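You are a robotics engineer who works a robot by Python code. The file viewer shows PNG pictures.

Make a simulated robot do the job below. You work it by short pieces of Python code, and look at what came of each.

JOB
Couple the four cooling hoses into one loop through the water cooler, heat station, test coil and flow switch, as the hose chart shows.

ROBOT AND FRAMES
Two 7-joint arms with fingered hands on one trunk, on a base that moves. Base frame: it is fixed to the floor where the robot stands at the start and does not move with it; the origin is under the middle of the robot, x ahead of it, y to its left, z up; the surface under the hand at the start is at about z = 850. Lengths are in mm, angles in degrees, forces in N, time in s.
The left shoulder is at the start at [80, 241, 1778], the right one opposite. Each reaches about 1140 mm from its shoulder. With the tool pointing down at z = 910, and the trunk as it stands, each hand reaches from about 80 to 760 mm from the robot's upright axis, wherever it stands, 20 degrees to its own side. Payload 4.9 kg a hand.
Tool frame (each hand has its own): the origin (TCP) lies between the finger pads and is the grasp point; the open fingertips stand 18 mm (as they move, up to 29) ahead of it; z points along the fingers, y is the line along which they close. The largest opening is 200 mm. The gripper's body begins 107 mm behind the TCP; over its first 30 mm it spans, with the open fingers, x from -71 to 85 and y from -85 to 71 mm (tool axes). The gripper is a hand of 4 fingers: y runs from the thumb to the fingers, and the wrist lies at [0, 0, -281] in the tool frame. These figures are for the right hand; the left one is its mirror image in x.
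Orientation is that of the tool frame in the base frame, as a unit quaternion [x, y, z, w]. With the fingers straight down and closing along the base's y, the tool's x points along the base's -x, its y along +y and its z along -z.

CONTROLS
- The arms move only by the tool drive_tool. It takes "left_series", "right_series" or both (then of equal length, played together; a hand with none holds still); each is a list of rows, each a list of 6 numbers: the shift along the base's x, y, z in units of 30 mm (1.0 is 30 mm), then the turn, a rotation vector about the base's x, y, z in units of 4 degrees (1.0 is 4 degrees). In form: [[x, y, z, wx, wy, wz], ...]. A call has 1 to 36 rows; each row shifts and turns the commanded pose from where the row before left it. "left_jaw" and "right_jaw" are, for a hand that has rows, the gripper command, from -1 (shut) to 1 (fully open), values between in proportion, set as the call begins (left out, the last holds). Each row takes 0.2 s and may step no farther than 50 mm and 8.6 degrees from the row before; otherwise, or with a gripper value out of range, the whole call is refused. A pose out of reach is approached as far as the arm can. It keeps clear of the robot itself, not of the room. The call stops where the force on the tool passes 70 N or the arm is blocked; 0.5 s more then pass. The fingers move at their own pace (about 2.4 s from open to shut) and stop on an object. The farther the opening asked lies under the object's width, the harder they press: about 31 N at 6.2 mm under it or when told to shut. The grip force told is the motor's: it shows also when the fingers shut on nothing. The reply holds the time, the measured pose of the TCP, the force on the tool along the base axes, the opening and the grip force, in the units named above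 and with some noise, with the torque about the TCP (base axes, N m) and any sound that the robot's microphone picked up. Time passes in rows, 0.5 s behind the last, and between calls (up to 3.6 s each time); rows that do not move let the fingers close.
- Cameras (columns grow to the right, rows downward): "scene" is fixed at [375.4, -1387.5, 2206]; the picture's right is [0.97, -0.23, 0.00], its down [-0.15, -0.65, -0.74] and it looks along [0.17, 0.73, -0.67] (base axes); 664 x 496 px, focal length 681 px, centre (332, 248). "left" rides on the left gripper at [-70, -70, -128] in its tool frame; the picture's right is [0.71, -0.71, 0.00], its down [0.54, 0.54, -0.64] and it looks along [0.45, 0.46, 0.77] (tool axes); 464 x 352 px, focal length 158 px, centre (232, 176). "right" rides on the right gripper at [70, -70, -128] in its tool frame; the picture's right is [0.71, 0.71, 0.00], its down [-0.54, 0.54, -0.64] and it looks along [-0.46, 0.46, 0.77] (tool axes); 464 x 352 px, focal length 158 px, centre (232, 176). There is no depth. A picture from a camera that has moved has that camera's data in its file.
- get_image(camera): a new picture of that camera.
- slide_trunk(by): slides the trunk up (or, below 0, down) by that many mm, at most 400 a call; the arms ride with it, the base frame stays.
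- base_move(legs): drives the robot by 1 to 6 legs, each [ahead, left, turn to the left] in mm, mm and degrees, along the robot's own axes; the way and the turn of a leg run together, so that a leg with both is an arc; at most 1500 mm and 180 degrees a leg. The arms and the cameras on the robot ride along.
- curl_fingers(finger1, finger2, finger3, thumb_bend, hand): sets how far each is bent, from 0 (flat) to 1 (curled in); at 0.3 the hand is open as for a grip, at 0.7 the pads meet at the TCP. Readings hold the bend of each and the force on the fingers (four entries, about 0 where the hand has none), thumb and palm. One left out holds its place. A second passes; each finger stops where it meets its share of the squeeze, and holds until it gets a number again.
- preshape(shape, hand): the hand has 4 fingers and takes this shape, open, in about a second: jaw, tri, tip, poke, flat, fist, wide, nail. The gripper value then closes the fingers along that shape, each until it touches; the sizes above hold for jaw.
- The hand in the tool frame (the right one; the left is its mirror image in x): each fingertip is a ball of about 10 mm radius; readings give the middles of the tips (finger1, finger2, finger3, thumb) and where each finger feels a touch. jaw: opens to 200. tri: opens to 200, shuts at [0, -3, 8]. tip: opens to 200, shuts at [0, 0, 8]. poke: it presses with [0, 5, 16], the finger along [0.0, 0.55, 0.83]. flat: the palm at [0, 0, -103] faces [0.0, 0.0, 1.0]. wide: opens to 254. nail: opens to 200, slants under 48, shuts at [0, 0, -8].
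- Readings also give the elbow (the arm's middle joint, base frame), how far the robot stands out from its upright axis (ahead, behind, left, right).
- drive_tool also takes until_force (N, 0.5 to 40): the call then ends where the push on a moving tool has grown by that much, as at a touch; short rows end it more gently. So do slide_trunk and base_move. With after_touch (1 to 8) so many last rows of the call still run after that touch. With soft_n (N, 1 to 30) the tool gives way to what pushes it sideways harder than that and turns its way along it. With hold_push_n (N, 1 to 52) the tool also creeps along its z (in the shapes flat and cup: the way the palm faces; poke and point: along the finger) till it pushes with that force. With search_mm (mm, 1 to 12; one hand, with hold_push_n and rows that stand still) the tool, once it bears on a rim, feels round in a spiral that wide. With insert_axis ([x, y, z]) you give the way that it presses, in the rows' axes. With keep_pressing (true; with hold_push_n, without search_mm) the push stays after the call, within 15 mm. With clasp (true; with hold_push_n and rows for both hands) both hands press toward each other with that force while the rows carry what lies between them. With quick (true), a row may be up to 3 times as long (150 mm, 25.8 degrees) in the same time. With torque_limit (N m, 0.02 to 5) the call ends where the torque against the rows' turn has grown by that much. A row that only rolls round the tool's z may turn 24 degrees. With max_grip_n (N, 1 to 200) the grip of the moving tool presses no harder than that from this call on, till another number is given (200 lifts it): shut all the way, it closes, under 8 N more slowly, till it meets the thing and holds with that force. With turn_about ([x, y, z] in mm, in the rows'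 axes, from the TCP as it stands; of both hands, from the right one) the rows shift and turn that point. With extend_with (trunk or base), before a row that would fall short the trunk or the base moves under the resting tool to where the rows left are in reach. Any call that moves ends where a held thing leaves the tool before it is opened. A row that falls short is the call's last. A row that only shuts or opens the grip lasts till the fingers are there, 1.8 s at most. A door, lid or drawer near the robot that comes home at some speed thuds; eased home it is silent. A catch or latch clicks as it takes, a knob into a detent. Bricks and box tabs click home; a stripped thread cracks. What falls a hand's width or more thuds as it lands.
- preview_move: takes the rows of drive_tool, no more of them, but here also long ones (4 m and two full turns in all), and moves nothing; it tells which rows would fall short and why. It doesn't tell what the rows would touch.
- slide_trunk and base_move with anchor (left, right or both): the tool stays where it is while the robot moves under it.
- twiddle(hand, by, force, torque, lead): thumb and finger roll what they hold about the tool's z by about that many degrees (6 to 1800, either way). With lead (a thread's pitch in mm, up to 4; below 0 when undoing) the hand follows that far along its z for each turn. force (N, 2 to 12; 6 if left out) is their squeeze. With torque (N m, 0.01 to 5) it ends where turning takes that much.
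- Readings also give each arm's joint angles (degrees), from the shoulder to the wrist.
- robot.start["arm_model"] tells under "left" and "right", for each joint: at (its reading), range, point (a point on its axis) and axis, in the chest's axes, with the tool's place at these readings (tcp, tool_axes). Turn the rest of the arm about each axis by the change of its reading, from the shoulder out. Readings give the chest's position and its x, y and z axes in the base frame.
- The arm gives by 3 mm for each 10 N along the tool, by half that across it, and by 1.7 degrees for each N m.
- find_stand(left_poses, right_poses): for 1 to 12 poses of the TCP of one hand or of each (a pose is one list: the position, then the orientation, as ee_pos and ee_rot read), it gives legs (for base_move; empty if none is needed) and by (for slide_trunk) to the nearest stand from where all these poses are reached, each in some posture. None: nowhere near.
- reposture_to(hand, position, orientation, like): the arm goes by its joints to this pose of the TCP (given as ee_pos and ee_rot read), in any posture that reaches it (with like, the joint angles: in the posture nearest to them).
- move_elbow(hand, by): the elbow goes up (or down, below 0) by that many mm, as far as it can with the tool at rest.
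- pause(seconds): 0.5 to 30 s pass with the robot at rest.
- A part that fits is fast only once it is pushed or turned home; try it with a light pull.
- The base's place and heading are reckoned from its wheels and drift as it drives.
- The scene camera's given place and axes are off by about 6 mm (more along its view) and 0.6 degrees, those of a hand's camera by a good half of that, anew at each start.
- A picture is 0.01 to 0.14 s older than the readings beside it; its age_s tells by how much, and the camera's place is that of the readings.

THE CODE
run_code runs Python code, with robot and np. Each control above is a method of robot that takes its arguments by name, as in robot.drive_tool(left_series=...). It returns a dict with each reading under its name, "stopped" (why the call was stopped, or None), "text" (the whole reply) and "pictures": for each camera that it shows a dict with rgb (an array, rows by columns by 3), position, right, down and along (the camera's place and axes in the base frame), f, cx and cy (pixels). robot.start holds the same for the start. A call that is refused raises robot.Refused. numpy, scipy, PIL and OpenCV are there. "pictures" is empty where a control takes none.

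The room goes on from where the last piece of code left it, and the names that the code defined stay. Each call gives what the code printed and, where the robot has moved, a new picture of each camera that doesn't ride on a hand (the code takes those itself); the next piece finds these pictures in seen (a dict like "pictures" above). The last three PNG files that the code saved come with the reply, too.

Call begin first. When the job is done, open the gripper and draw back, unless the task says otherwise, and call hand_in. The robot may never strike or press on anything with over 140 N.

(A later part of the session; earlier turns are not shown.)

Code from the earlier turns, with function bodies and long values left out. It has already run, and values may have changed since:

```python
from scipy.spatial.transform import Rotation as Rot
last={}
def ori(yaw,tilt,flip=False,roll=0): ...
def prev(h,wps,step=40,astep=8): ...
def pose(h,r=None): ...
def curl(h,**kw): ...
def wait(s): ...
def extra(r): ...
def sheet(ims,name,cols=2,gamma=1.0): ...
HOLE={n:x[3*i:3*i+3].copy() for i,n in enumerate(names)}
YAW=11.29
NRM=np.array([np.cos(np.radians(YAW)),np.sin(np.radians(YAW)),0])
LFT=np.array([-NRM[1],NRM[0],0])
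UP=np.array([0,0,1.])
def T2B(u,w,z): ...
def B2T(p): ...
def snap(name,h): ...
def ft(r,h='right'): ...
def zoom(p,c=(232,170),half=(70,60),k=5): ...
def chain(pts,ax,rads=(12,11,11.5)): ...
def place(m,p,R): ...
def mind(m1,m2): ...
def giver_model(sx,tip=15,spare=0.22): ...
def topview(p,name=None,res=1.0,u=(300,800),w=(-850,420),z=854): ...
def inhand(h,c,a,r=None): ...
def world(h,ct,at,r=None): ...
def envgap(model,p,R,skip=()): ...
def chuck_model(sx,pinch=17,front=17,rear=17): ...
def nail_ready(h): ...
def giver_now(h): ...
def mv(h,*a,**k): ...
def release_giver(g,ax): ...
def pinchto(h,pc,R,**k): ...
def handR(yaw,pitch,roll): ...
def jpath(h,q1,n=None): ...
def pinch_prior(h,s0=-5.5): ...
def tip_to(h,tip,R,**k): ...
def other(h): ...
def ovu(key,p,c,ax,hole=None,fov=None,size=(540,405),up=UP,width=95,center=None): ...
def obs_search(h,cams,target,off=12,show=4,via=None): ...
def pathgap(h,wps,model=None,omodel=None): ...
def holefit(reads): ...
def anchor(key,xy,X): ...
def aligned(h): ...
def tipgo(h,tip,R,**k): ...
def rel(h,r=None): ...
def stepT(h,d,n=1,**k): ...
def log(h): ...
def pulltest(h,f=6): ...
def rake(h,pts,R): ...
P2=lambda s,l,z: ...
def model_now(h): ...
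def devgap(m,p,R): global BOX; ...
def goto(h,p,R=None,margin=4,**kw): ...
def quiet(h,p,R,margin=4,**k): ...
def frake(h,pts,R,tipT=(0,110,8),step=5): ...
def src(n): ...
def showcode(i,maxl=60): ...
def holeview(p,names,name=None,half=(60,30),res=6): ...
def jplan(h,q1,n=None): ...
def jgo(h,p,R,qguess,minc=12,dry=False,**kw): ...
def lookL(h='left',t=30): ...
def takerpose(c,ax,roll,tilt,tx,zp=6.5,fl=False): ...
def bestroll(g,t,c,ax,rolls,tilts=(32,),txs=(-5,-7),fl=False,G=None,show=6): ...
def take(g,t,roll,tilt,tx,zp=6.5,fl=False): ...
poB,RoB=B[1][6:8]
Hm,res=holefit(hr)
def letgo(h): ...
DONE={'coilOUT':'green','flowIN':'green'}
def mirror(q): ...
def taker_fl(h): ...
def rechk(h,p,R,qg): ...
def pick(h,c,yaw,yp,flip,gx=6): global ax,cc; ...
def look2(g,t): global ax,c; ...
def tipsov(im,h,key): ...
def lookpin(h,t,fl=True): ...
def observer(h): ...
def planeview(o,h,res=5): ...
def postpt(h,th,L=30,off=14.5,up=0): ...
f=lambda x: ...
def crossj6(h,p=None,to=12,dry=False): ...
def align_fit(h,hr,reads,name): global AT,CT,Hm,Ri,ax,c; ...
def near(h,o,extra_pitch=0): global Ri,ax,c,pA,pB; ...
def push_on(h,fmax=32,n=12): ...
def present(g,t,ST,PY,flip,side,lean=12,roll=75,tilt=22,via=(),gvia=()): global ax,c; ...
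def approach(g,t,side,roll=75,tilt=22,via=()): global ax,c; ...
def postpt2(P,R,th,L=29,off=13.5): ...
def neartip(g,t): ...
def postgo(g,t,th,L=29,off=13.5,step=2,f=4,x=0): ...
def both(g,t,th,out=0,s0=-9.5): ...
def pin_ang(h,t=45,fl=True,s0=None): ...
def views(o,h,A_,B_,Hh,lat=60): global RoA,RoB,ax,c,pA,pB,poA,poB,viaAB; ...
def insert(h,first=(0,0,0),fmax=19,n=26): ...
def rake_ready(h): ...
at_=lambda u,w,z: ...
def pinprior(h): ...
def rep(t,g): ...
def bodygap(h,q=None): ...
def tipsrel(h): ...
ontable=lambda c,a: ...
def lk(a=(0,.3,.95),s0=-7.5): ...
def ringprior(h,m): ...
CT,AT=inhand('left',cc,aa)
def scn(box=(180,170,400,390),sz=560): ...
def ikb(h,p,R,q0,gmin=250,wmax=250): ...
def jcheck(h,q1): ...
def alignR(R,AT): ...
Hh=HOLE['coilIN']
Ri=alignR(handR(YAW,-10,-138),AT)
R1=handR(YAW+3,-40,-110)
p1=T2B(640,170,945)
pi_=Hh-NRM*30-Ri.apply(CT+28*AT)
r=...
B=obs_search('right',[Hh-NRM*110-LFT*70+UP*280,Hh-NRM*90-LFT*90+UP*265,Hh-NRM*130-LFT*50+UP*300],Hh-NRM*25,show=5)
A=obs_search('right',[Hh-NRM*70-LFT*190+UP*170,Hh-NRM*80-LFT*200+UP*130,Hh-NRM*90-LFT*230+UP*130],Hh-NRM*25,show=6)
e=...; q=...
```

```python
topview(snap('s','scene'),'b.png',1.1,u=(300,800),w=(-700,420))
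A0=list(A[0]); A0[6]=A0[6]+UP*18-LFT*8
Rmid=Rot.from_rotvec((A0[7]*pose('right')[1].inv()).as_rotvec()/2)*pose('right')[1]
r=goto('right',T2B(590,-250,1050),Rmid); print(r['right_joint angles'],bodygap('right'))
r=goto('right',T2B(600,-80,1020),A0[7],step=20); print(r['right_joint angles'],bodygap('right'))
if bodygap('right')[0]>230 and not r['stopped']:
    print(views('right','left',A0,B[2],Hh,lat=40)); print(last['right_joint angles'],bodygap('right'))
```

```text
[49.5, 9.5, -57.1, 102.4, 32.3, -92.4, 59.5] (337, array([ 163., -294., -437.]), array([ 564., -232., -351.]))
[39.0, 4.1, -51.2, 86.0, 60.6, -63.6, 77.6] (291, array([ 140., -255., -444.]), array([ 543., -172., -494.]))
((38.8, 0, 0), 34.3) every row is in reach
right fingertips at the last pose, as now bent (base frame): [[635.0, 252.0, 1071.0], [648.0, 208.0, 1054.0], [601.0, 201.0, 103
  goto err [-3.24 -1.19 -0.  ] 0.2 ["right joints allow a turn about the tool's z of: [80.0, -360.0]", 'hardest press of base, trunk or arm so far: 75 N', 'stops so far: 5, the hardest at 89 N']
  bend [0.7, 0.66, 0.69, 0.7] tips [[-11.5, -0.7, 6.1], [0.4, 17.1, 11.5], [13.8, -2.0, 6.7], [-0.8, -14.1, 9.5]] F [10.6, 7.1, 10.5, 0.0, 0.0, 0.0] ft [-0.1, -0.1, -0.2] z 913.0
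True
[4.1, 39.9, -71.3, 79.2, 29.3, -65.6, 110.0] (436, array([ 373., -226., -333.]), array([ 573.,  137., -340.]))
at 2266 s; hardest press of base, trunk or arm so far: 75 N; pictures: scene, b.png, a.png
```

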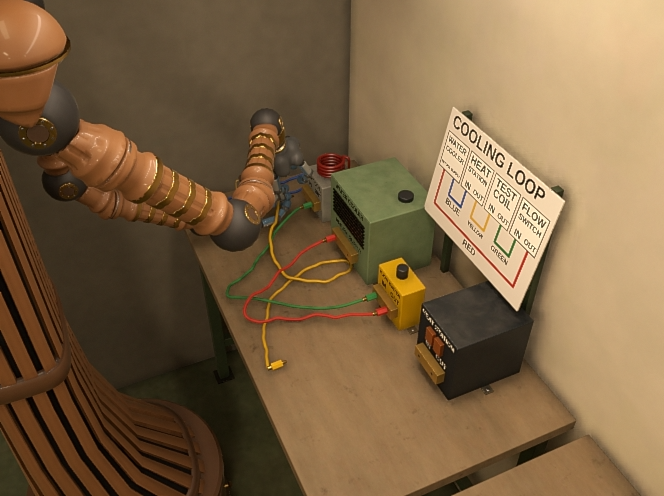

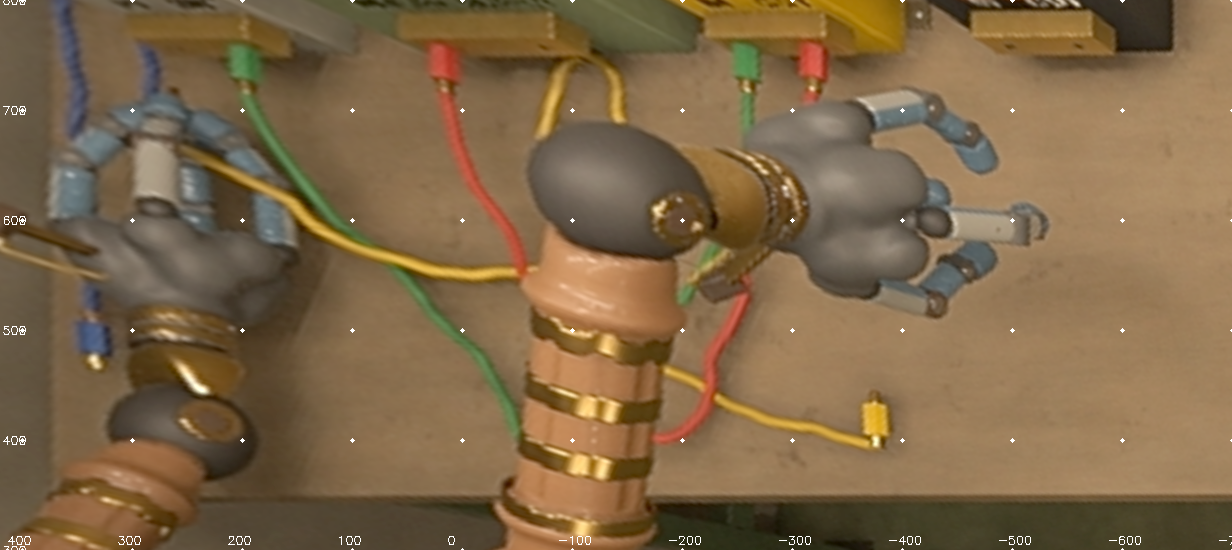

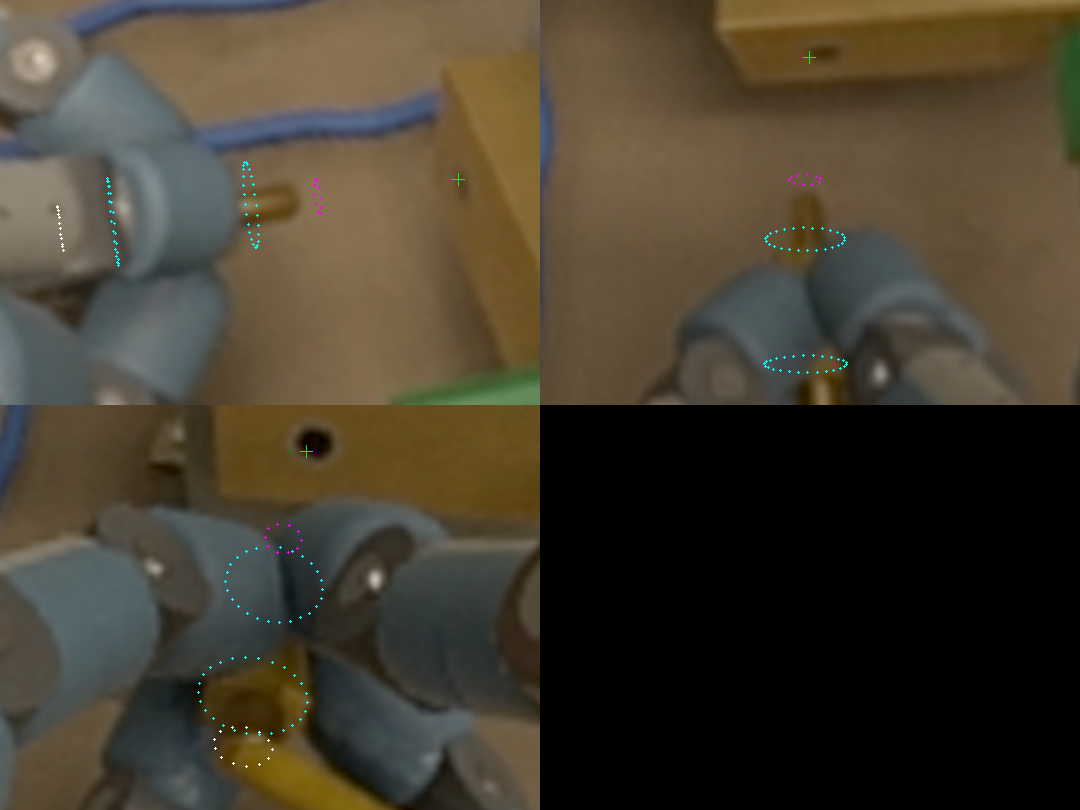

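```python
align_fit('left',{'A':(462,187),'B':(283,51),'L':(315,36)},{'A':[(28,298,201),(None,250,207)],'B':[(28,268,193),(None,268,250),(None,279,385)],'L':[(-14,256,297),(-24.5,246,342)]},'coilIN')
tipsrel('left')
```

```text
hole [ 0.44 -2.72  1.52] [array([ 0.3, -0.5]), array([-0.3,  0.2]), array([0.7, 0.6])]
fit [618.58 321.35 910.44] [ 0.97  0.23 -0.05] res [ 0.1  0.1 -0.  -0.   0.1  0.4 -1.5 -0.4  0.4  0.9 -0.4 -0.4 -0.2  0.2 -0.1 -0.1]
tip-hole [-33.27   3.8   -1.83] axis [ 1.    0.04 -0.05]
[-1.14  2.83  9.64] [ 0.06 -0.16  0.99]
z axis [ 0.99  0.15 -0.08] (1.2, 11, 7) (11.0, 17, 11)
(np.float64(49.6), 10, 14)
  s -3.6 r 10.9;  s -0.3 r 14.5;  s -1.2 r 15.9;  s 2.5 r 16.7;
at 2266 s; hardest press of base, trunk or arm so far: 75 N; pictures: a.png
```

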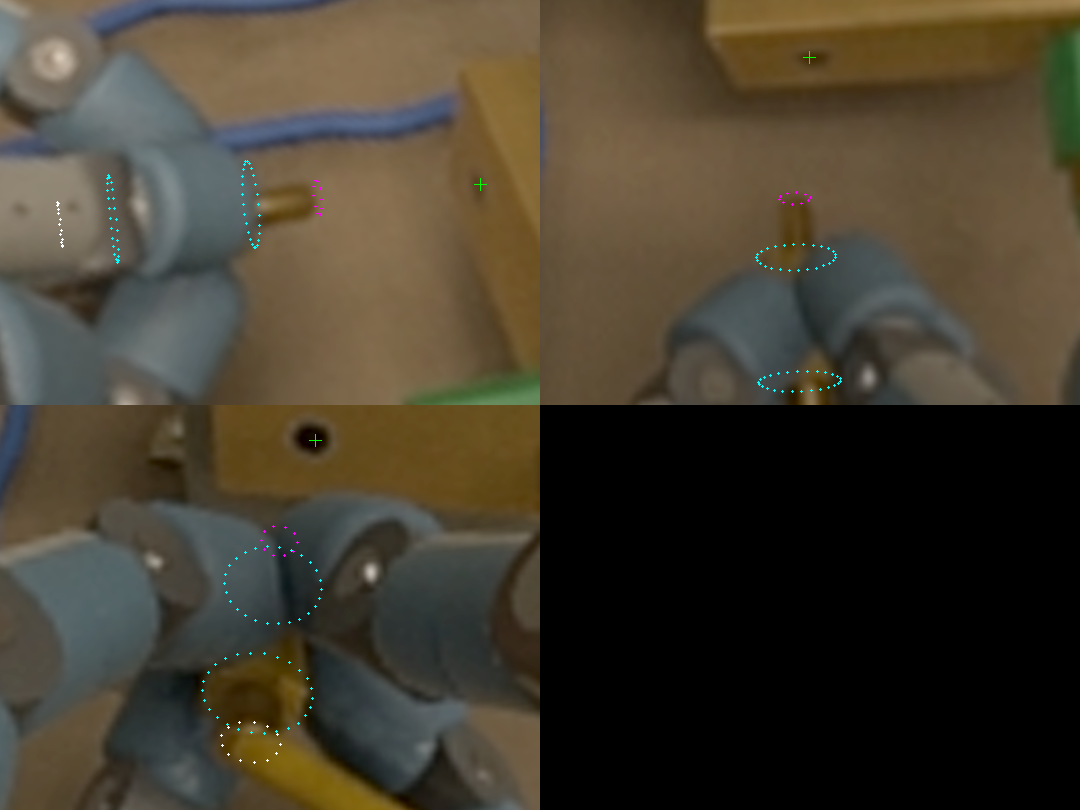

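```python
print(prev('left',[(Hm-NRM*15-Ri.apply(CT+28*AT),Ri),(Hm+NRM*16-Ri.apply(CT+28*AT),Ri)])[:60])
near('left','right',0.7); print(last['left_joint angles'],bodygap('left'),bodygap('right')[0])
```

```text
every row is in reach
left fingertips at the last pose, as n
  bend [0.7, 0.66, 0.69, 0.7] tips [[-11.5, -0.7, 6.1], [0.4, 17.1, 11.5], [13.8, -2.0, 6.7], [-0.8, -14.1, 9.5]] F [10.7, 7.2, 10.3, 0.0, 0.0, 0.1] ft [-0.9, -0.4, -0.6] z 914.9
[-3.48 -1.89  0.65] [ 1.   -0.   -0.01]
[-25.1, -0.6, 32.0, 56.2, 4.5, 29.7, 135.1] (269, array([ 111.,  245., -446.]), array([ 428.,  285., -712.])) 371
at 2276 s; hardest press of base, trunk or arm so far: 75 N; pictures: scene, a.png
```

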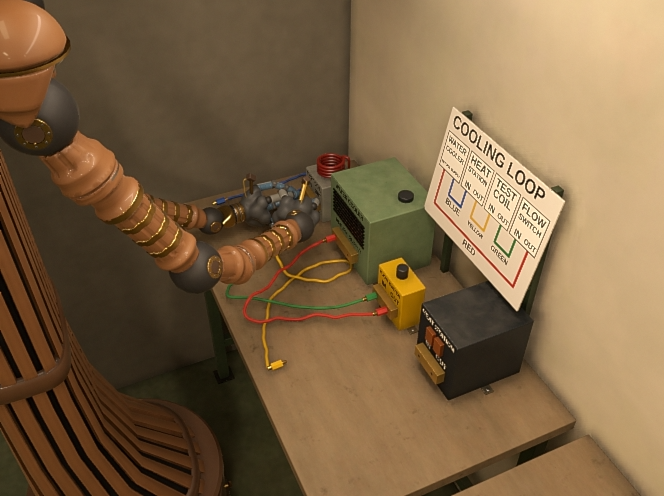

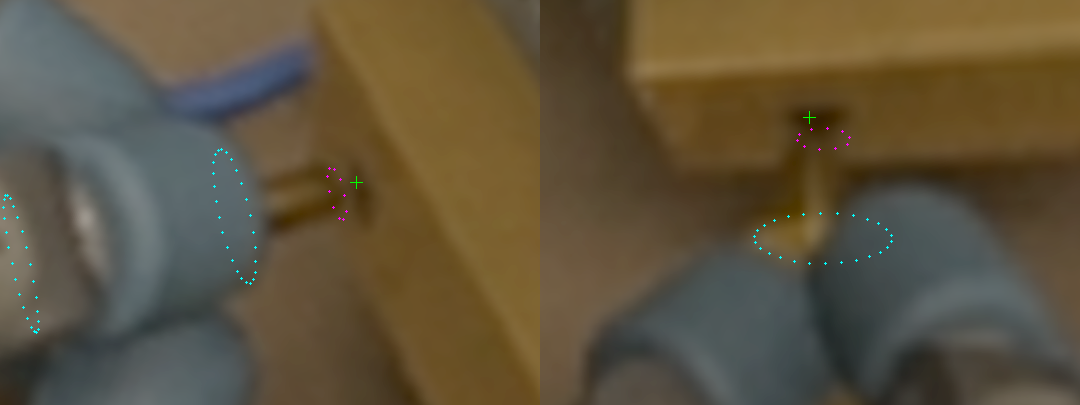

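```python
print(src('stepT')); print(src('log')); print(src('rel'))
stepT('left',(0,-0.6,-0.9)); log('left')
for i in range(10):
    F=B2T(last['left_ft_force']); k=0.12 if rel('left')[0]>3 else 0
    r=stepT('left',(1.5,np.clip(F[1]*k,-.5,.5),np.clip((F[2]+.5)*k,-.5,.5)),2); log('left'); F=B2T(r['left_ft_force'])
    if F[0]<-9 or rel('left')[0]>8 or (rel('left')[0]<3 and F[0]<-6): break
c,ax=world('left',CT,AT)
sheet([ovu('A',snap('A','right'),c,ax,Hm,width=80,center=Hm-NRM*15),ovu('L',snap('b','left'),c,ax,Hm,center=Hm-NRM*20)],'a.png',2)
```

```text
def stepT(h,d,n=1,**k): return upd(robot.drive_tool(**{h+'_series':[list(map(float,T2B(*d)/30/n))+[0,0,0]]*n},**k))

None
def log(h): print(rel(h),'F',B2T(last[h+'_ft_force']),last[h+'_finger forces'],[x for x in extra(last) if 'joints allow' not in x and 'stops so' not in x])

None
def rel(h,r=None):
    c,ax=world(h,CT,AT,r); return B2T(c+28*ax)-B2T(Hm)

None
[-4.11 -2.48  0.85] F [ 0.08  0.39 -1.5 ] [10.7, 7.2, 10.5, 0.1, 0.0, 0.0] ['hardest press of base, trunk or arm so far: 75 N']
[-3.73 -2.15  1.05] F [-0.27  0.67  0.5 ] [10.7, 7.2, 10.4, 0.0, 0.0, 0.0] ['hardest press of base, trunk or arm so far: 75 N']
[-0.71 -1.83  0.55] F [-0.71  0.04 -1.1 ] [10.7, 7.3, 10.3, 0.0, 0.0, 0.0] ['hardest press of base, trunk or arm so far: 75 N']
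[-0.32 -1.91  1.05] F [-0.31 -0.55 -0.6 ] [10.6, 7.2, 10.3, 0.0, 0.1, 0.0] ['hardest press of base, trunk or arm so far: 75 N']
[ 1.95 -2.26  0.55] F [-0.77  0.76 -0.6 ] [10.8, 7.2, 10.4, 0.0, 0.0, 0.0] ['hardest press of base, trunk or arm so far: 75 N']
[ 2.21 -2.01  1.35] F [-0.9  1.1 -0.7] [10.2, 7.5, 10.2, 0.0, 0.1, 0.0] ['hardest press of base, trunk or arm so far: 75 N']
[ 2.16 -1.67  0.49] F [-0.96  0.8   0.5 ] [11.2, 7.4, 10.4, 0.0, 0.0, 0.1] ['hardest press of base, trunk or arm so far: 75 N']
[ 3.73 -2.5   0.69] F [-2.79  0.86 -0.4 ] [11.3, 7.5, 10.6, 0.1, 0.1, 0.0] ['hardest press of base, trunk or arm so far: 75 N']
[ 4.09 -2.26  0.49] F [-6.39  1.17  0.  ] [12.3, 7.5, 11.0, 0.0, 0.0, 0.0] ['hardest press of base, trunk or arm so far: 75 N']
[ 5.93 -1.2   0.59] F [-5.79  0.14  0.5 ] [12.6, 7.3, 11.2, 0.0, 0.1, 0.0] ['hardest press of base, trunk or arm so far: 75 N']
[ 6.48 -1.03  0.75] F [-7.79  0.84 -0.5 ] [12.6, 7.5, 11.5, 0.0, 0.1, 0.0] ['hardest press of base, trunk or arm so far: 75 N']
at 2284 s; hardest press of base, trunk or arm so far: 75 N; pictures: scene, a.png
```

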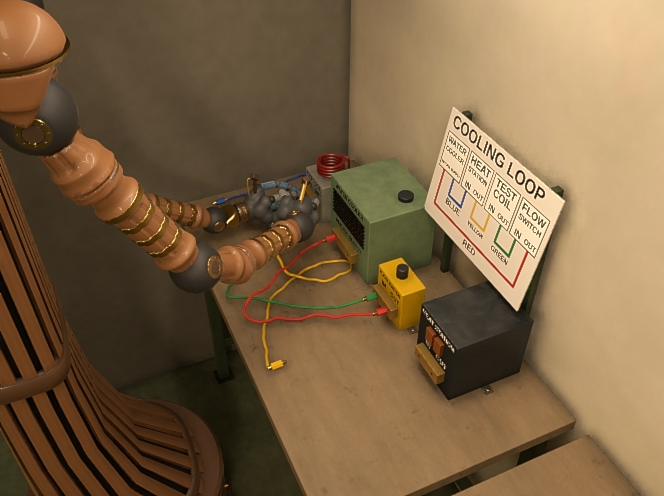

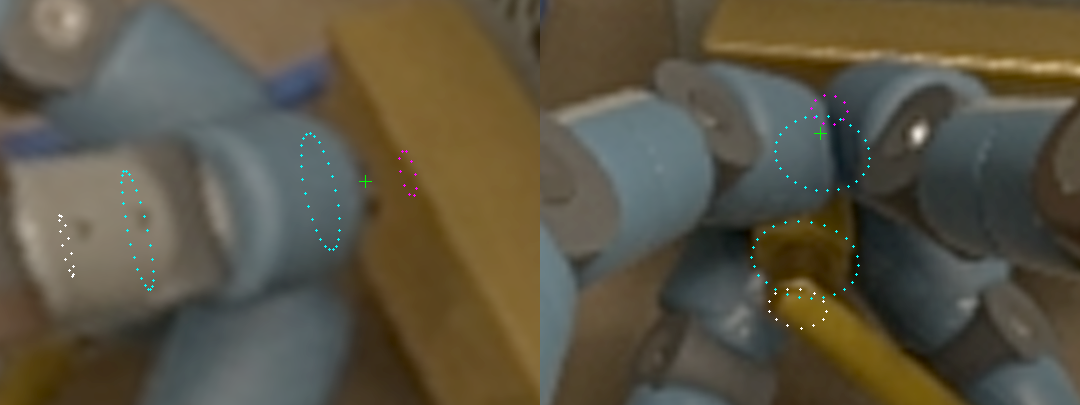

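```python
sn=False
for i in range(12):
    F=B2T(last['left_ft_force']); k=0.12
    r=stepT('left',(1.5,np.clip(F[1]*k,-.5,.5),np.clip((F[2]+.5)*k,-.5,.5)),2); log('left'); F=B2T(r['left_ft_force'])
    if 'snap' in r['text']: sn=True; break
    if F[0]<-17.5 or r['left_finger forces'][4]>2.5 or rel('left')[0]>16: break
print(sn,last.get('left_touch'))
c,ax=world('left',CT,AT)
sheet([ovu('A',snap('A','right'),c,ax,Hm,width=80,center=Hm-NRM*15),ovu('L',snap('b','left'),c,ax,Hm,center=Hm-NRM*20)],'a.png',2)
```

```text
[ 7.77 -1.16  0.19] F [-7.94  0.06 -0.4 ] [12.6, 7.5, 11.9, 0.0, 0.1, 0.0] ['hardest press of base, trunk or arm so far: 75 N']
[ 8.3  -1.06  0.19] F [-9.57  0.08  1.  ] [13.4, 7.5, 12.1, 0.0, 0.0, 0.0] ['hardest press of base, trunk or arm so far: 75 N']
[ 9.48 -1.84 -0.15] F [-12.51  -0.36   1.  ] [14.2, 7.6, 12.8, 0.0, 0.0, 0.1] ['hardest press of base, trunk or arm so far: 75 N']
[10.67 -1.89  1.07] F [-14.06   0.56   1.5 ] [14.7, 7.6, 13.3, 0.1, 0.1, 0.0] ['hardest press of base, trunk or arm so far: 75 N']
[10.77 -0.89  0.47] F [-16.14  -0.65   2.8 ] [15.4, 7.3, 14.2, 0.0, 0.1, 0.0] ['hardest press of base, trunk or arm so far: 75 N']
[10.57 -0.16 -0.82] F [-15.65   0.27   1.3 ] [14.6, 7.8, 13.9, 0.0, 0.1, 0.0] ['hardest press of base, trunk or arm so far: 75 N']
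[11.83 -1.54  0.68] F [-16.53  -2.1    1.3 ] [15.0, 7.9, 15.1, 0.0, 0.0, 0.1] ['hardest press of base, trunk or arm so far: 75 N']
[13.82 -1.39  0.66] F [-16.89  -0.81   2.3 ] [15.5, 7.9, 14.6, 0.0, 0.0, 0.0] ['hardest press of base, trunk or arm so far: 75 N']
[16.09 -0.68  1.64] F [-16.55  -0.67   2.6 ] [15.3, 8.1, 14.5, 0.0, 0.0, 0.0] ['hardest press of base, trunk or arm so far: 75 N']
False [[-7.5, 0.9, 9.2], [1.0, 14.6, 9.7], [6.6, 0.4, 7.3], None]
at 2289 s; hardest press of base, trunk or arm so far: 75 N; pictures: scene, a.png
```

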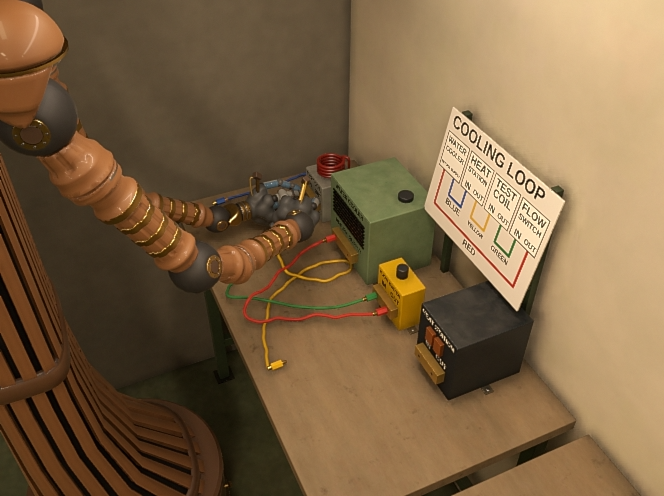

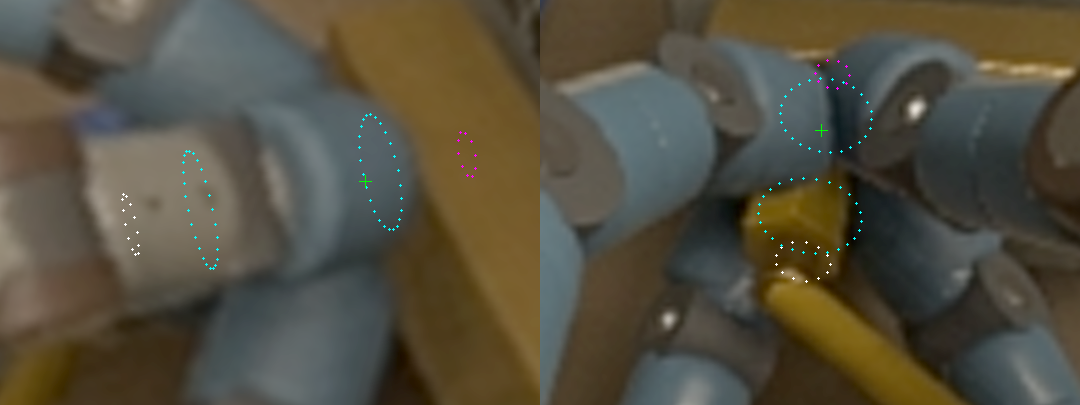

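```python
ft(last,'left')
for i in range(8):
    if B2T(last['left_ft_force'])[0]>-2.5: break
    stepT('left',(-2,0,0),2); log('left')
ft(last,'left')
for d in ((0,0,2),(0,0,1.5),(0,0,-3.5),(0,0,-2),(0,0,-1.5),(0,0,3.5)):
    stepT('left',d,2); r=wait(.5); print(d,rel('left'),B2T(r['left_mean force']),r['left_finger forces'])
c,ax=world('left',CT,AT)
sheet([ovu('A',snap('A','right'),c,ax,Hm,width=80,center=Hm-NRM*15),ovu('L',snap('b','left'),c,ax,Hm,center=Hm-NRM*20)],'a.png',2)
```

```text
bend [0.7, 0.66, 0.7, 0.7] tips [[-10.8, -1.0, 5.0], [1.6, 17.3, 11.5], [13.5, -2.0, 6.1], [-0.8, -14.1, 9.5]] F [15.3, 8.1, 14.5, 0.0, 0.0, 0.0] ft [-16.1, -3.9, 2.6] z 915.1
[16.28 -0.72  1.74] F [-14.71  -0.63   0.4 ] [14.5, 8.2, 14.0, 0.0, 0.0, 0.0] ['hardest press of base, trunk or arm so far: 75 N']
[16.05 -0.9   1.99] F [-8.92  0.25 -0.1 ] [12.5, 8.2, 12.7, 0.1, 0.0, 0.1] ['hardest press of base, trunk or arm so far: 75 N']
[15.61 -1.71  1.67] F [-5.49  0.08 -2.  ] [10.9, 8.4, 11.1, 0.0, 0.1, 0.0] ['hardest press of base, trunk or arm so far: 75 N']
[15.43 -1.54  1.71] F [-3.26  1.06 -1.9 ] [10.7, 7.9, 11.1, 0.0, 0.0, 0.0] ['hardest press of base, trunk or arm so far: 75 N']
[15.1  -2.7   2.31] F [ 3.63  1.32 -2.9 ] [9.4, 7.9, 9.7, 0.0, 0.0, 0.0] ['hardest press of base, trunk or arm so far: 75 N']
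  bend [0.71, 0.65, 0.7, 0.7] tips [[-10.8, -1.0, 5.0], [1.4, 18.6, 10.8], [13.5, -2.0, 6.1], [-0.8, -14.1, 9.5]] F [9.4, 7.9, 9.7, 0.0, 0.0, 0.0] ft [3.3, 2.0, -2.9] z 915.7
(0, 0, 2) [13.69 -2.14  2.97] [ 3.11 -0.51 -3.91] [9.0, 8.1, 10.4, 0.0, 0.0, 0.1]
(0, 0, 1.5) [12.55 -1.28  4.4 ] [ 0.35 -0.45 -5.98] [8.4, 8.8, 11.3, 0.0, 0.0, 0.1]
(0, 0, -3.5) [13.39 -3.03  3.4 ] [ 0.71  0.46 -1.37] [10.9, 7.1, 9.7, 0.1, 0.1, 0.0]
(0, 0, -2) [13.61 -2.42  1.5 ] [0.61 0.87 3.39] [13.1, 6.3, 9.7, 0.1, 0.0, 0.1]
(0, 0, -1.5) [13.35 -1.31  1.91] [-0.28  0.65  5.38] [14.0, 5.6, 10.3, 0.0, 0.0, 0.0]
(0, 0, 3.5) [12.48 -1.56  2.43] [ 1.9   0.99 -1.07] [10.0, 7.5, 9.8, 0.0, 0.0, 0.0]
at 2299 s; hardest press of base, trunk or arm so far: 75 N; pictures: scene, a.png
```

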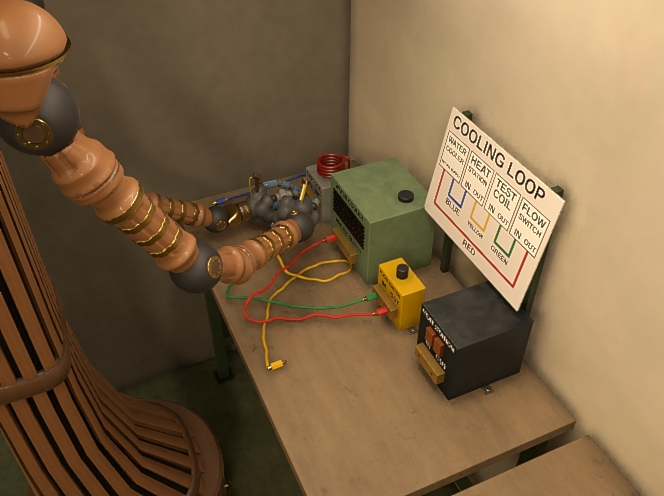

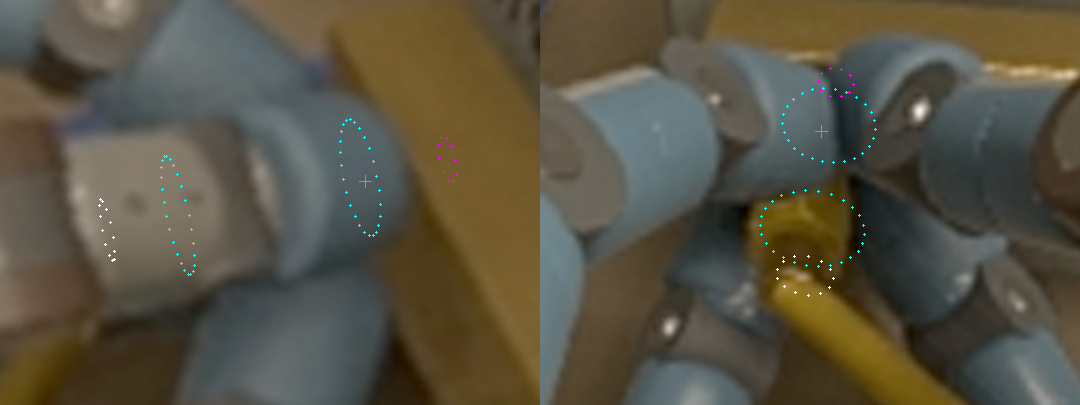

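```python
import linecache
for i in range(100,236):
    t=''.join(linecache.getlines('code%d'%i))
    if 'NRM*33' in t or '33*NRM' in t:
        for j in range(i-2,i+3): showcode(j,16)
        break
```

```text
####  191
for i in range(14):
    F=B2T(last['right_ft_force'])[0]
    r=stepT('right',(-2.0 if F<-10 else -1.0,0,0),2); log('right')
    if B2T(r['right_ft_force'])[0]>0.5: break
ft(last,'right'); print(last['right_touch'])
pA=snap('A','left')
mv('left',*viaAB,step=15); r=mv('left',poB,RoB,step=15,until_force=5); wait(.5); pB=snap('B','left')
c,ax=world('right',CT,AT)
sheet([ovu('A',pA,Hm-NRM*14,NRM,Hm,width=90,center=Hm-NRM*25),ovu('B',pB,Hm-NRM*14,NRM,Hm,up=NRM,center=Hm-NRM*22,width=100),ovu('L',snap('b','right'),Hm-NRM*14,NRM,Hm,center=c+ax*0)],'a.png',2)
####  192
stepT('right',(0.5,0.4,-1.5),2); log('right')
r=curl('right',finger1=0.665,finger2=0.645,finger3=0.645,thumb_bend=0.655); log('right'); ft(r,'right')
r=stepT('right',(-12,0,0),6,until_force=3); log('right'); wait(.5)
pB=snap('B','left'); c,ax=world('right',CT,AT)
sheet([ovu('B',pB,Hm-NRM*14,NRM,Hm,up=NRM,center=Hm-NRM*22,width=100),ovu('L',snap('b','right'),Hm-NRM*14,NRM,Hm,center=Hm-NRM*20)],'a.png',2)
####  193
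Rq=handR(YAW,-9,135); pc=Hm-NRM*33+LFT*0.8
r=goto('right',pc-Rq.apply([0,0,8]),Rq,step=2,astep=1,until_force=4); P,R=pose('right'); print(B2T(P+R.apply([0,0,8]))-B2T(Hm),B2T(r['right_ft_force']),r['right_finger forces'])
curl('right',finger1=0.67,finger2=0.67,finger3=0.67,thumb_bend=0.67); ft(last,'right')
r=curl('right',finger1=0.8,finger2=0.8,finger3=0.8,thumb_bend=0.8); r=wait(.5); ft(r,'right'); print(r['right_touch'],extra(r))
CT,AT=inhand('right',Hm-NRM*17.2,NRM); log('right')
pB=snap('B','left')
sheet([ovu('B',pB,Hm-NRM*14,NRM,Hm,up=NRM,center=Hm-NRM*22,width=100),ovu('L',snap('b','right'),Hm-NRM*14,NRM,Hm,center=Hm-NRM*20)],'a.png',2)
####  194
stepT('right',(0,0,1.5)); log('right')
sn=False
for i in range(24):
    F=B2T(last['right_ft_force'])
    r=stepT('right',(1.5,np.clip(F[1]*.1,-.4,.4),np.clip((F[2]-1)*.1,-.5,.5)),2); log('right')
    if 'snap' in r['text']: sn=True; break
    if B2T(r['right_ft_force'])[0]<-38 or rel('right')[0]>23: break
print(sn); ft(last,'right'); print(last['right_touch'])
sheet([ovu('B',snap('B','left'),Hm-NRM*14,NRM,Hm,up=NRM,center=Hm-NRM*22,width=100),ovu('L',snap('b','right'),Hm-NRM*14,NRM,Hm,center=Hm-NRM*20)],'a.png',2)
####  195
print('pull',pulltest('right'))
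im1=ovu('B',snap('B','left'),Hm-NRM*14,NRM,Hm,up=NRM,center=Hm-NRM*22,width=100)
letgo('right'); wait(.5)
im2=ovu('B',snap('B','left'),Hm-NRM*14,NRM,Hm,up=NRM,center=Hm-NRM*22,width=100)
sheet([im1,im2,zoom(snap('b','right'),(232,150),(135,101),2)],'a.png',2)
at 2299 s; hardest press of base, trunk or arm so far: 75 N; pictures: none, as the robot has not moved
```

```python
mv('right',*viaAB,step=15); r=mv('right',poB,RoB,step=15,until_force=5); wait(.5)
stepT('left',(1.0,0,-0.4),2); log('left')
r=curl('left',finger1=0.668,finger2=0.64,finger3=0.665,thumb_bend=0.67); log('left'); ft(r,'left')
r=stepT('left',(-14,0,0),7,until_force=3); log('left'); wait(.5)
def sock(h,o): sheet([ovu('B',snap('B',o),Hm-NRM*14,NRM,Hm,up=NRM,center=Hm-NRM*22,width=100),ovu('L',snap('b',h),Hm-NRM*14,NRM,Hm,center=Hm-NRM*20)],'a.png',2)
sock('left','right'); P,R=pose('left'); print(B2T(P+R.apply([0,0,8]))-B2T(Hm))
```

```text
[12.58 -1.12  2.05] F [-1.47 -0.22  1.5 ] [11.7, 6.2, 11.0, 0.1, 0.0, 0.0] ['hardest press of base, trunk or arm so far: 75 N']
[14.03 -0.95  0.33] F [-0.71  1.06 -0.5 ] [0.0, 0.1, 0.0, 0.0, 0.1, 0.0] ['hardest press of base, trunk or arm so far: 75 N']
  bend [0.66, 0.64, 0.66, 0.67] tips [[-20.0, -0.1, 7.4], [0.2, 23.5, 8.7], [19.8, -0.4, 8.3], [-0.4, -16.9, 8.1]] F [0.0, 0.1, 0.0, 0.0, 0.1, 0.0] ft [-0.9, 0.9, -0.5] z 913.6
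[-0.48 -1.11  1.93] F [0.2  0.47 0.  ] [0.0, 0.0, 0.1, 0.0, 0.0, 0.0] ['hardest press of base, trunk or arm so far: 75 N']
[-29.47  -3.87   3.52]
at 2307 s; hardest press of base, trunk or arm so far: 75 N; pictures: scene, a.png
```

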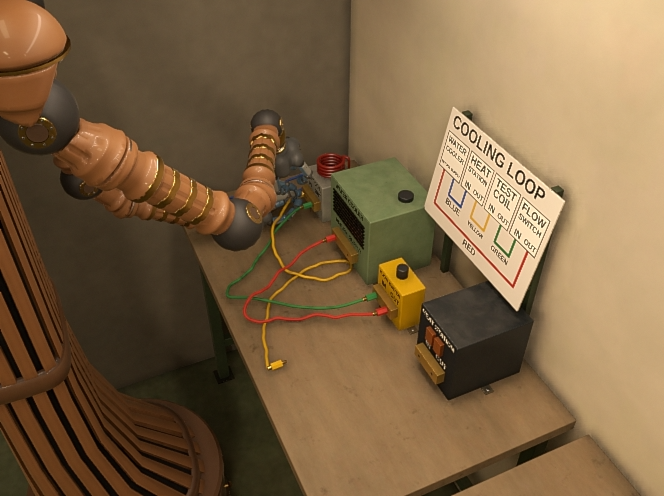

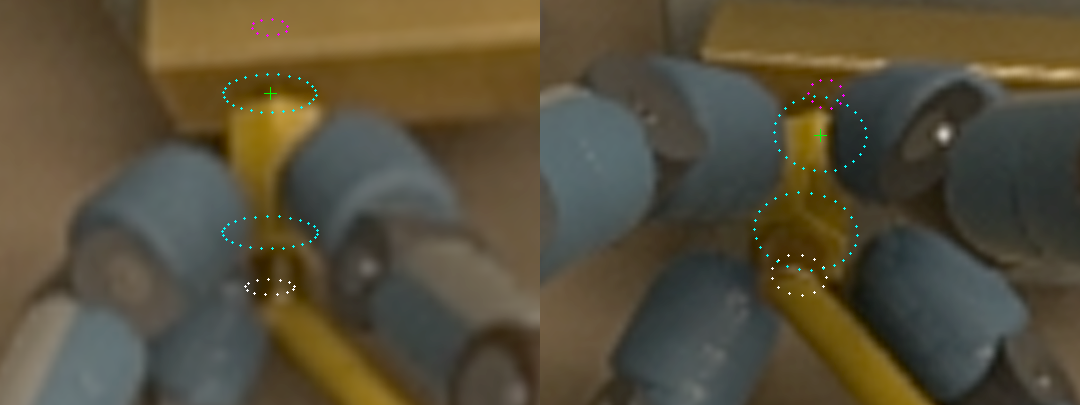

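```python
Rq=handR(YAW+3,-8,-138); pc=Hm-NRM*33.5-LFT*0.3+UP*0.3
print(envgap(model_now('left'),pc-Rq.apply([0,0,8]),Rq))
r=goto('left',pc-Rq.apply([0,0,8]),Rq,step=2,astep=1,until_force=4); P,R=pose('left'); print(B2T(P+R.apply([0,0,8]))-B2T(Hm),B2T(r['left_ft_force']),r['left_finger forces'])
curl('left',finger1=0.67,finger2=0.67,finger3=0.67,thumb_bend=0.67); ft(last,'left')
r=curl('left',finger1=0.8,finger2=0.8,finger3=0.8,thumb_bend=0.8); r=wait(.5); ft(r,'left'); print(r['left_touch'],extra(r))
CT,AT=inhand('left',Hm-NRM*17.7,NRM); log('left'); sock('left','right')
```

```text
(11.8, 6, 11)
[-33.35  -0.13   0.06] [0.65 0.18 0.1 ] [0.0, 0.0, 0.0, 0.0, 0.0, 0.0]
  bend [0.67, 0.67, 0.67, 0.67] tips [[-17.9, -0.1, 9.2], [-0.3, 17.0, 8.8], [17.6, 0.4, 7.7], [-0.4, -16.9, 8.1]] F [1.7, 1.3, 2.4, 0.1, 0.0, 0.1] ft [-1.5, -0.4, 0.1] z 913.0
  bend [0.69, 0.66, 0.7, 0.69] tips [[-14.3, 0.9, 7.9], [0.8, 19.4, 9.3], [13.2, 0.6, 5.2], [0.9, -6.3, 4.9]] F [9.0, 11.7, 6.2, 0.0, 18.0, 0.0] ft [-4.3, -4.3, 3.7] z 914.2
[[-7.9, 1.1, 10.1], [0.2, 11.7, 8.1], [6.9, 3.6, 12.1], [-1.7, -1.4, 8.5]] ['hardest press of base, trunk or arm so far: 75 N', 'stops so far: 5, the hardest at 89 N']
[10.3  0.   0. ] F [-5.06 -3.37  3.7 ] [9.0, 11.7, 6.2, 0.0, 18.0, 0.0] ['hardest press of base, trunk or arm so far: 75 N']
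at 2311 s; hardest press of base, trunk or arm so far: 75 N; pictures: scene, a.png
```

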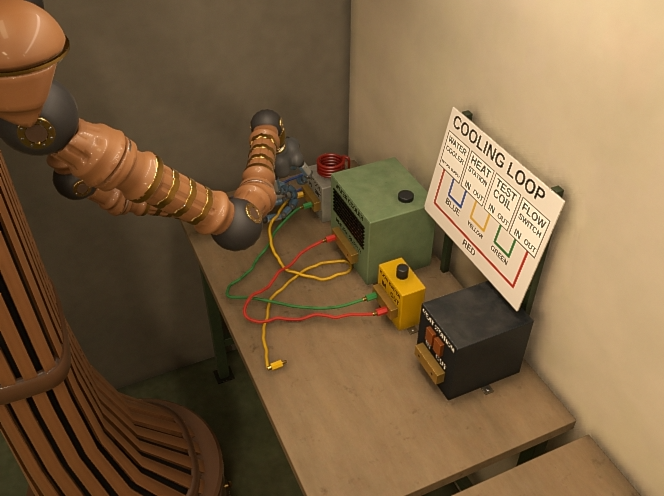

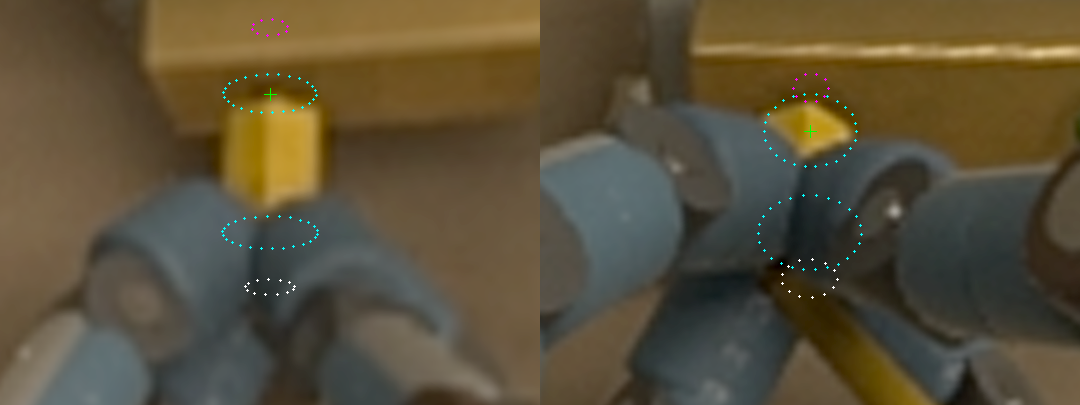

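```python
def pushhome(h,fmax=34,n=24):
    for i in range(n):
        F=B2T(last[h+'_ft_force'])
        r=stepT(h,(1.5,np.clip(F[1]*.15,-.6,.6),np.clip((F[2]-.5)*.15,-.6,.6)),2); log(h)
        if 'snap' in r['text']: return True
        if B2T(r[h+'_ft_force'])[0]<-fmax or rel(h)[0]>23: break
    return False
stepT('left',(0,-1.5,1.5),2); log('left')
sn=pushhome('left'); print(sn); ft(last,'left'); sock('left','right')
```

```text
[10.57  0.08  1.7 ] F [-5.61 -2.04  2.  ] [8.6, 12.1, 7.1, 0.0, 16.0, 0.0] ['hardest press of base, trunk or arm so far: 75 N']
[10.66  0.06  1.7 ] F [-6.98 -2.28  1.1 ] [9.1, 12.4, 7.6, 0.0, 16.8, 0.0] ['hardest press of base, trunk or arm so far: 75 N']
[10.74 -0.06  1.6 ] F [-11.16  -2.77   2.9 ] [9.9, 12.6, 8.1, 0.1, 17.9, 0.0] ['hardest press of base, trunk or arm so far: 75 N']
[10.39 -0.29  0.2 ] F [-13.9   -3.24   3.2 ] [11.0, 13.1, 8.1, 0.0, 19.0, 0.0] ['hardest press of base, trunk or arm so far: 75 N']
[11.72 -0.32  1.46] F [-15.35  -2.85   1.9 ] [11.7, 13.5, 9.4, 0.1, 19.1, 0.0] ['hardest press of base, trunk or arm so far: 75 N']
[15.26 -2.76  1.04] F [-11.47  -1.28   1.6 ] [12.0, 13.5, 6.8, 0.0, 18.3, 0.1] ['heard: snap', 'hardest press of base, trunk or arm so far: 75 N']
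True
  bend [0.69, 0.66, 0.7, 0.69] tips [[-14.3, 2.6, 7.5], [0.8, 19.4, 9.3], [12.6, 0.8, 5.0], [0.9, -6.3, 4.9]] F [12.0, 13.5, 6.8, 0.0, 18.3, 0.1] ft [-11.0, -3.5, 1.6] z 915.3
at 2315 s; hardest press of base, trunk or arm so far: 75 N; pictures: scene, a.png
```

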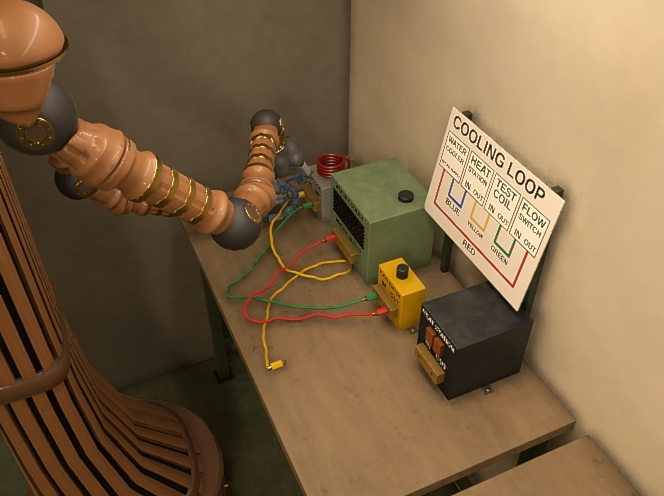

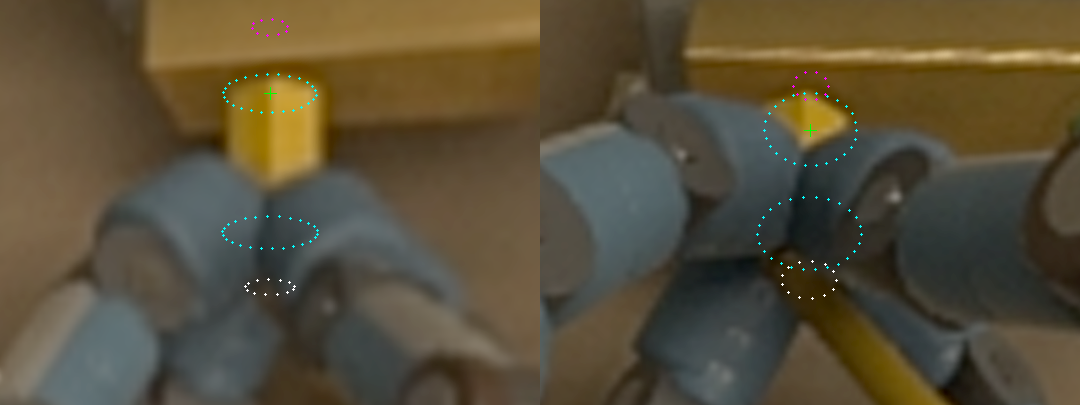

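```python
print('pull',pulltest('left'))
im1=ovu('B',snap('B','right'),Hm-NRM*14,NRM,Hm,up=NRM,center=Hm-NRM*22,width=100)
h='left'
if B2T(last[h+'_ft_force'])[0]>3: stepT(h,(1.5,0,0),2); log(h)
curl(h,finger1=.645,finger2=.63,finger3=.645,thumb_bend=.645); log(h)
r=stepT(h,(-14,0,1),5,until_force=4); log(h)
curl(h,finger1=.6,finger2=.6,finger3=.6,thumb_bend=.6)
r=stepT(h,(-50,12,6),12,until_force=3); log(h); print(r['stopped']); wait(.5)
o=snap('B','right')
im2=ovu('B',o,Hm-NRM*14,NRM,Hm,up=NRM,center=Hm-NRM*70,width=240)
sheet([im1,im2,zoom(snap('b','left'),(232,150),(135,101),2)],'a.png',2)
```

```text
[15.24 -2.86  1.54] F [-8.37 -0.06  2.6 ] [11.0, 13.1, 5.8, 0.0, 16.6, 0.0] ['hardest press of base, trunk or arm so far: 75 N']
[14.93 -1.88  2.34] F [-3.9  -0.14  1.7 ] [9.6, 12.6, 4.9, 0.0, 13.7, 0.1] ['hardest press of base, trunk or arm so far: 75 N']
[14.65 -0.67  1.39] F [ 1.12 -0.53  1.7 ] [9.4, 11.2, 3.4, 0.0, 13.9, 0.0] ['hardest press of base, trunk or arm so far: 75 N']
[14.36 -0.61  1.29] F [4.71 0.08 1.  ] [8.5, 10.9, 2.6, 0.0, 12.5, 0.0] ['hardest press of base, trunk or arm so far: 75 N']
[14.28 -0.5   1.39] F [6.41 0.45 0.9 ] [8.0, 10.2, 2.3, 0.1, 12.3, 0.0] ['hardest press of base, trunk or arm so far: 75 N']
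pull True
[14.38 -0.51  1.39] F [2.37 0.65 1.2 ] [9.1, 10.8, 3.1, 0.1, 13.4, 0.1] ['hardest press of base, trunk or arm so far: 75 N']
[12.85 -2.59  1.04] F [ 0.2   0.47 -0.2 ] [0.0, 0.1, 0.0, 0.0, 0.1, 0.0] ['hardest press of base, trunk or arm so far: 75 N']
[0.32 0.02 0.94] F [-0.31 -0.04 -0.1 ] [0.0, 0.1, 0.0, 0.0, 0.0, 0.0] ['hardest press of base, trunk or arm so far: 75 N']
[-49.6   12.02   7.64] F [-0.1   0.02 -0.2 ] [0.0, 0.1, 0.0, 0.0, 0.1, 0.1] ['hardest press of base, trunk or arm so far: 75 N']
None
at 2326 s; hardest press of base, trunk or arm so far: 75 N; pictures: scene, a.png
```

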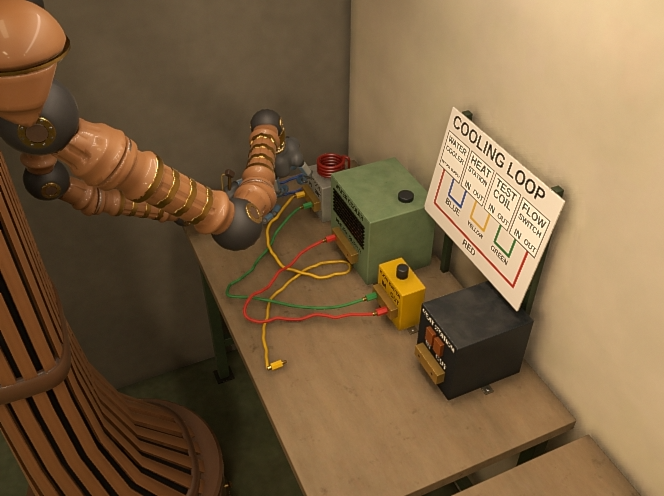

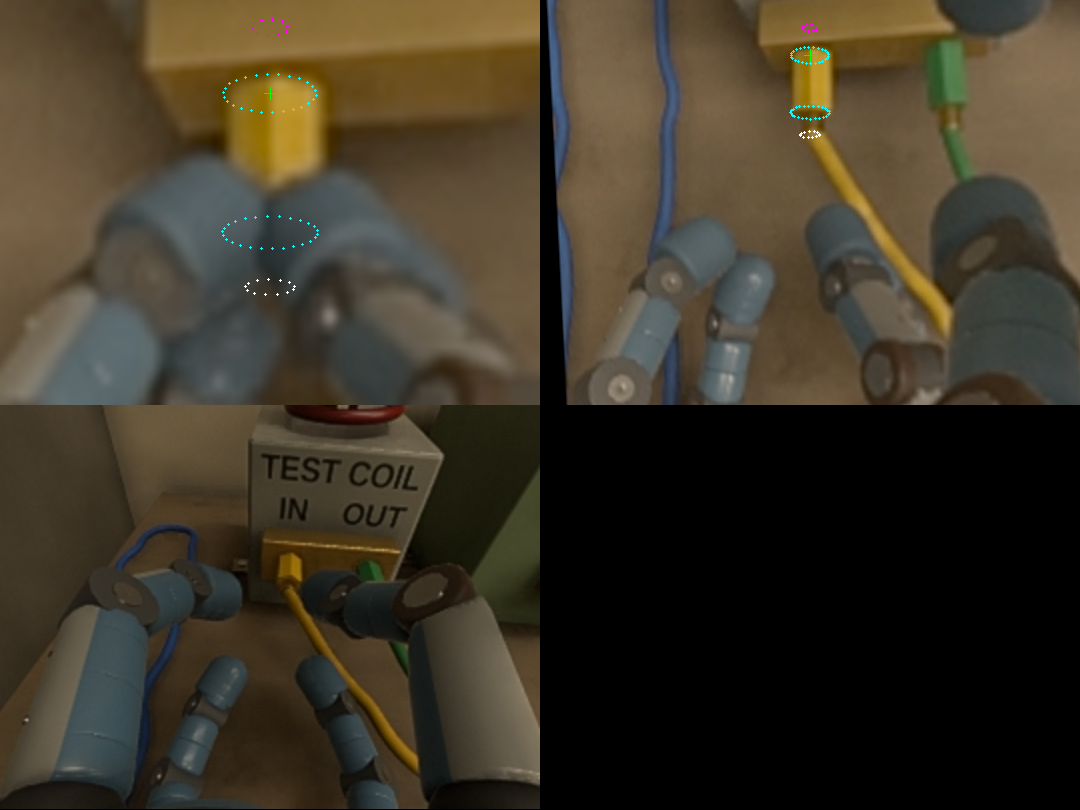

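```python
DONE['coilIN']='yellow'
r=goto('right',poB+UP*30-LFT*150-NRM*30,RoB,step=20); print(r['right_joint angles'],bodygap('right')[0])
r=stepT('left',(0,10,70),8,until_force=3); print(r['stopped'],r['left_joint angles'],bodygap('left')[0])
def body2(sx): return [(np.array([0,0,-160.]),np.array([0,0,-161.]),57),(np.array([0,0,-160.]),np.array([0,0,-290.]),45),(np.array([70.*sx,-70,-128]),np.array([30.*sx,-30,-160]),17)]+[(np.array([50.*a,50.*b,-125]),np.array([40.*a,40.*b,-150]),20) for a,b in((1,0),(-1,0),(0,1),(0,-1))]
def cage(sx,r_): return chuck_model(sx,r_,r_,r_)[:12]+body2(sx)
def giver_std(sx):
    m=giver_model(sx,16.5,0.22); rr=(11.5,10.5,10.5); sp=[(57,-114),(95.7,-57),(109,-19.4),(116,6)]
    m[6:9]=chain(sp,(1,0),rr); m[9:12]=chain(sp,(-1,0),rr); return m[:12]+body2(sx)
for gx in (6.5,8):
  for pitch in (0,10,20,30):
    c0=np.array([0,0,1000.]); a_=np.array([1.,0,0]); G=place(giver_std(-1),c0+gx*a_+[0,0,-7],ori(0,0,True))
    R_=handR(0,pitch,-135); out=[]
    for r_,d in ((17,0),(27,0),(33,0),(33,15),(33,40)):
        out.append(mind(G,place(cage(1,r_),c0-10*a_-R_.apply([0,0,8+d]),R_)))
    print(gx,pitch,[(float(x[0]),x[1],x[2]) for x in out])
```

```text
[33.0, 32.8, -83.1, 100.8, 29.2, -74.6, 101.0] 448
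None [-21.5, -16.9, 25.6, 84.8, -1.5, 12.4, 146.7] 289
6.5 0 [(-0.7, 2, 11), (2.2, 11, 12), (2.2, 11, 12), (16.4, 2, 11), (19.7, 9, 10)]
6.5 10 [(-1.2, 2, 2), (0.4, 11, 12), (0.4, 11, 12), (15.4, 11, 12), (19.7, 10, 4)]
6.5 20 [(-3.0, 2, 2), (0.6, 5, 8), (4.4, 5, 8), (15.7, 5, 8), (20.1, 10, 10)]
6.5 30 [(-4.9, 2, 2), (-2.0, 2, 2), (1.7, 2, 2), (13.5, 5, 8), (21.0, 11, 4)]
8 0 [(0.6, 5, 5), (3.7, 11, 12), (3.7, 11, 12), (17.7, 5, 5), (19.3, 9, 4)]
8 10 [(-0.1, 2, 2), (1.9, 11, 12), (1.9, 11, 12), (16.8, 11, 12), (19.3, 10, 4)]
8 20 [(-1.9, 5, 8), (1.3, 5, 8), (4.9, 5, 8), (16.6, 2, 2), (19.7, 10, 10)]
8 30 [(-3.9, 2, 2), (-1.4, 2, 2), (2.1, 5, 8), (14.3, 5, 8), (20.6, 11, 10)]
at 2331 s; hardest press of base, trunk or arm so far: 75 N; pictures: scene
```

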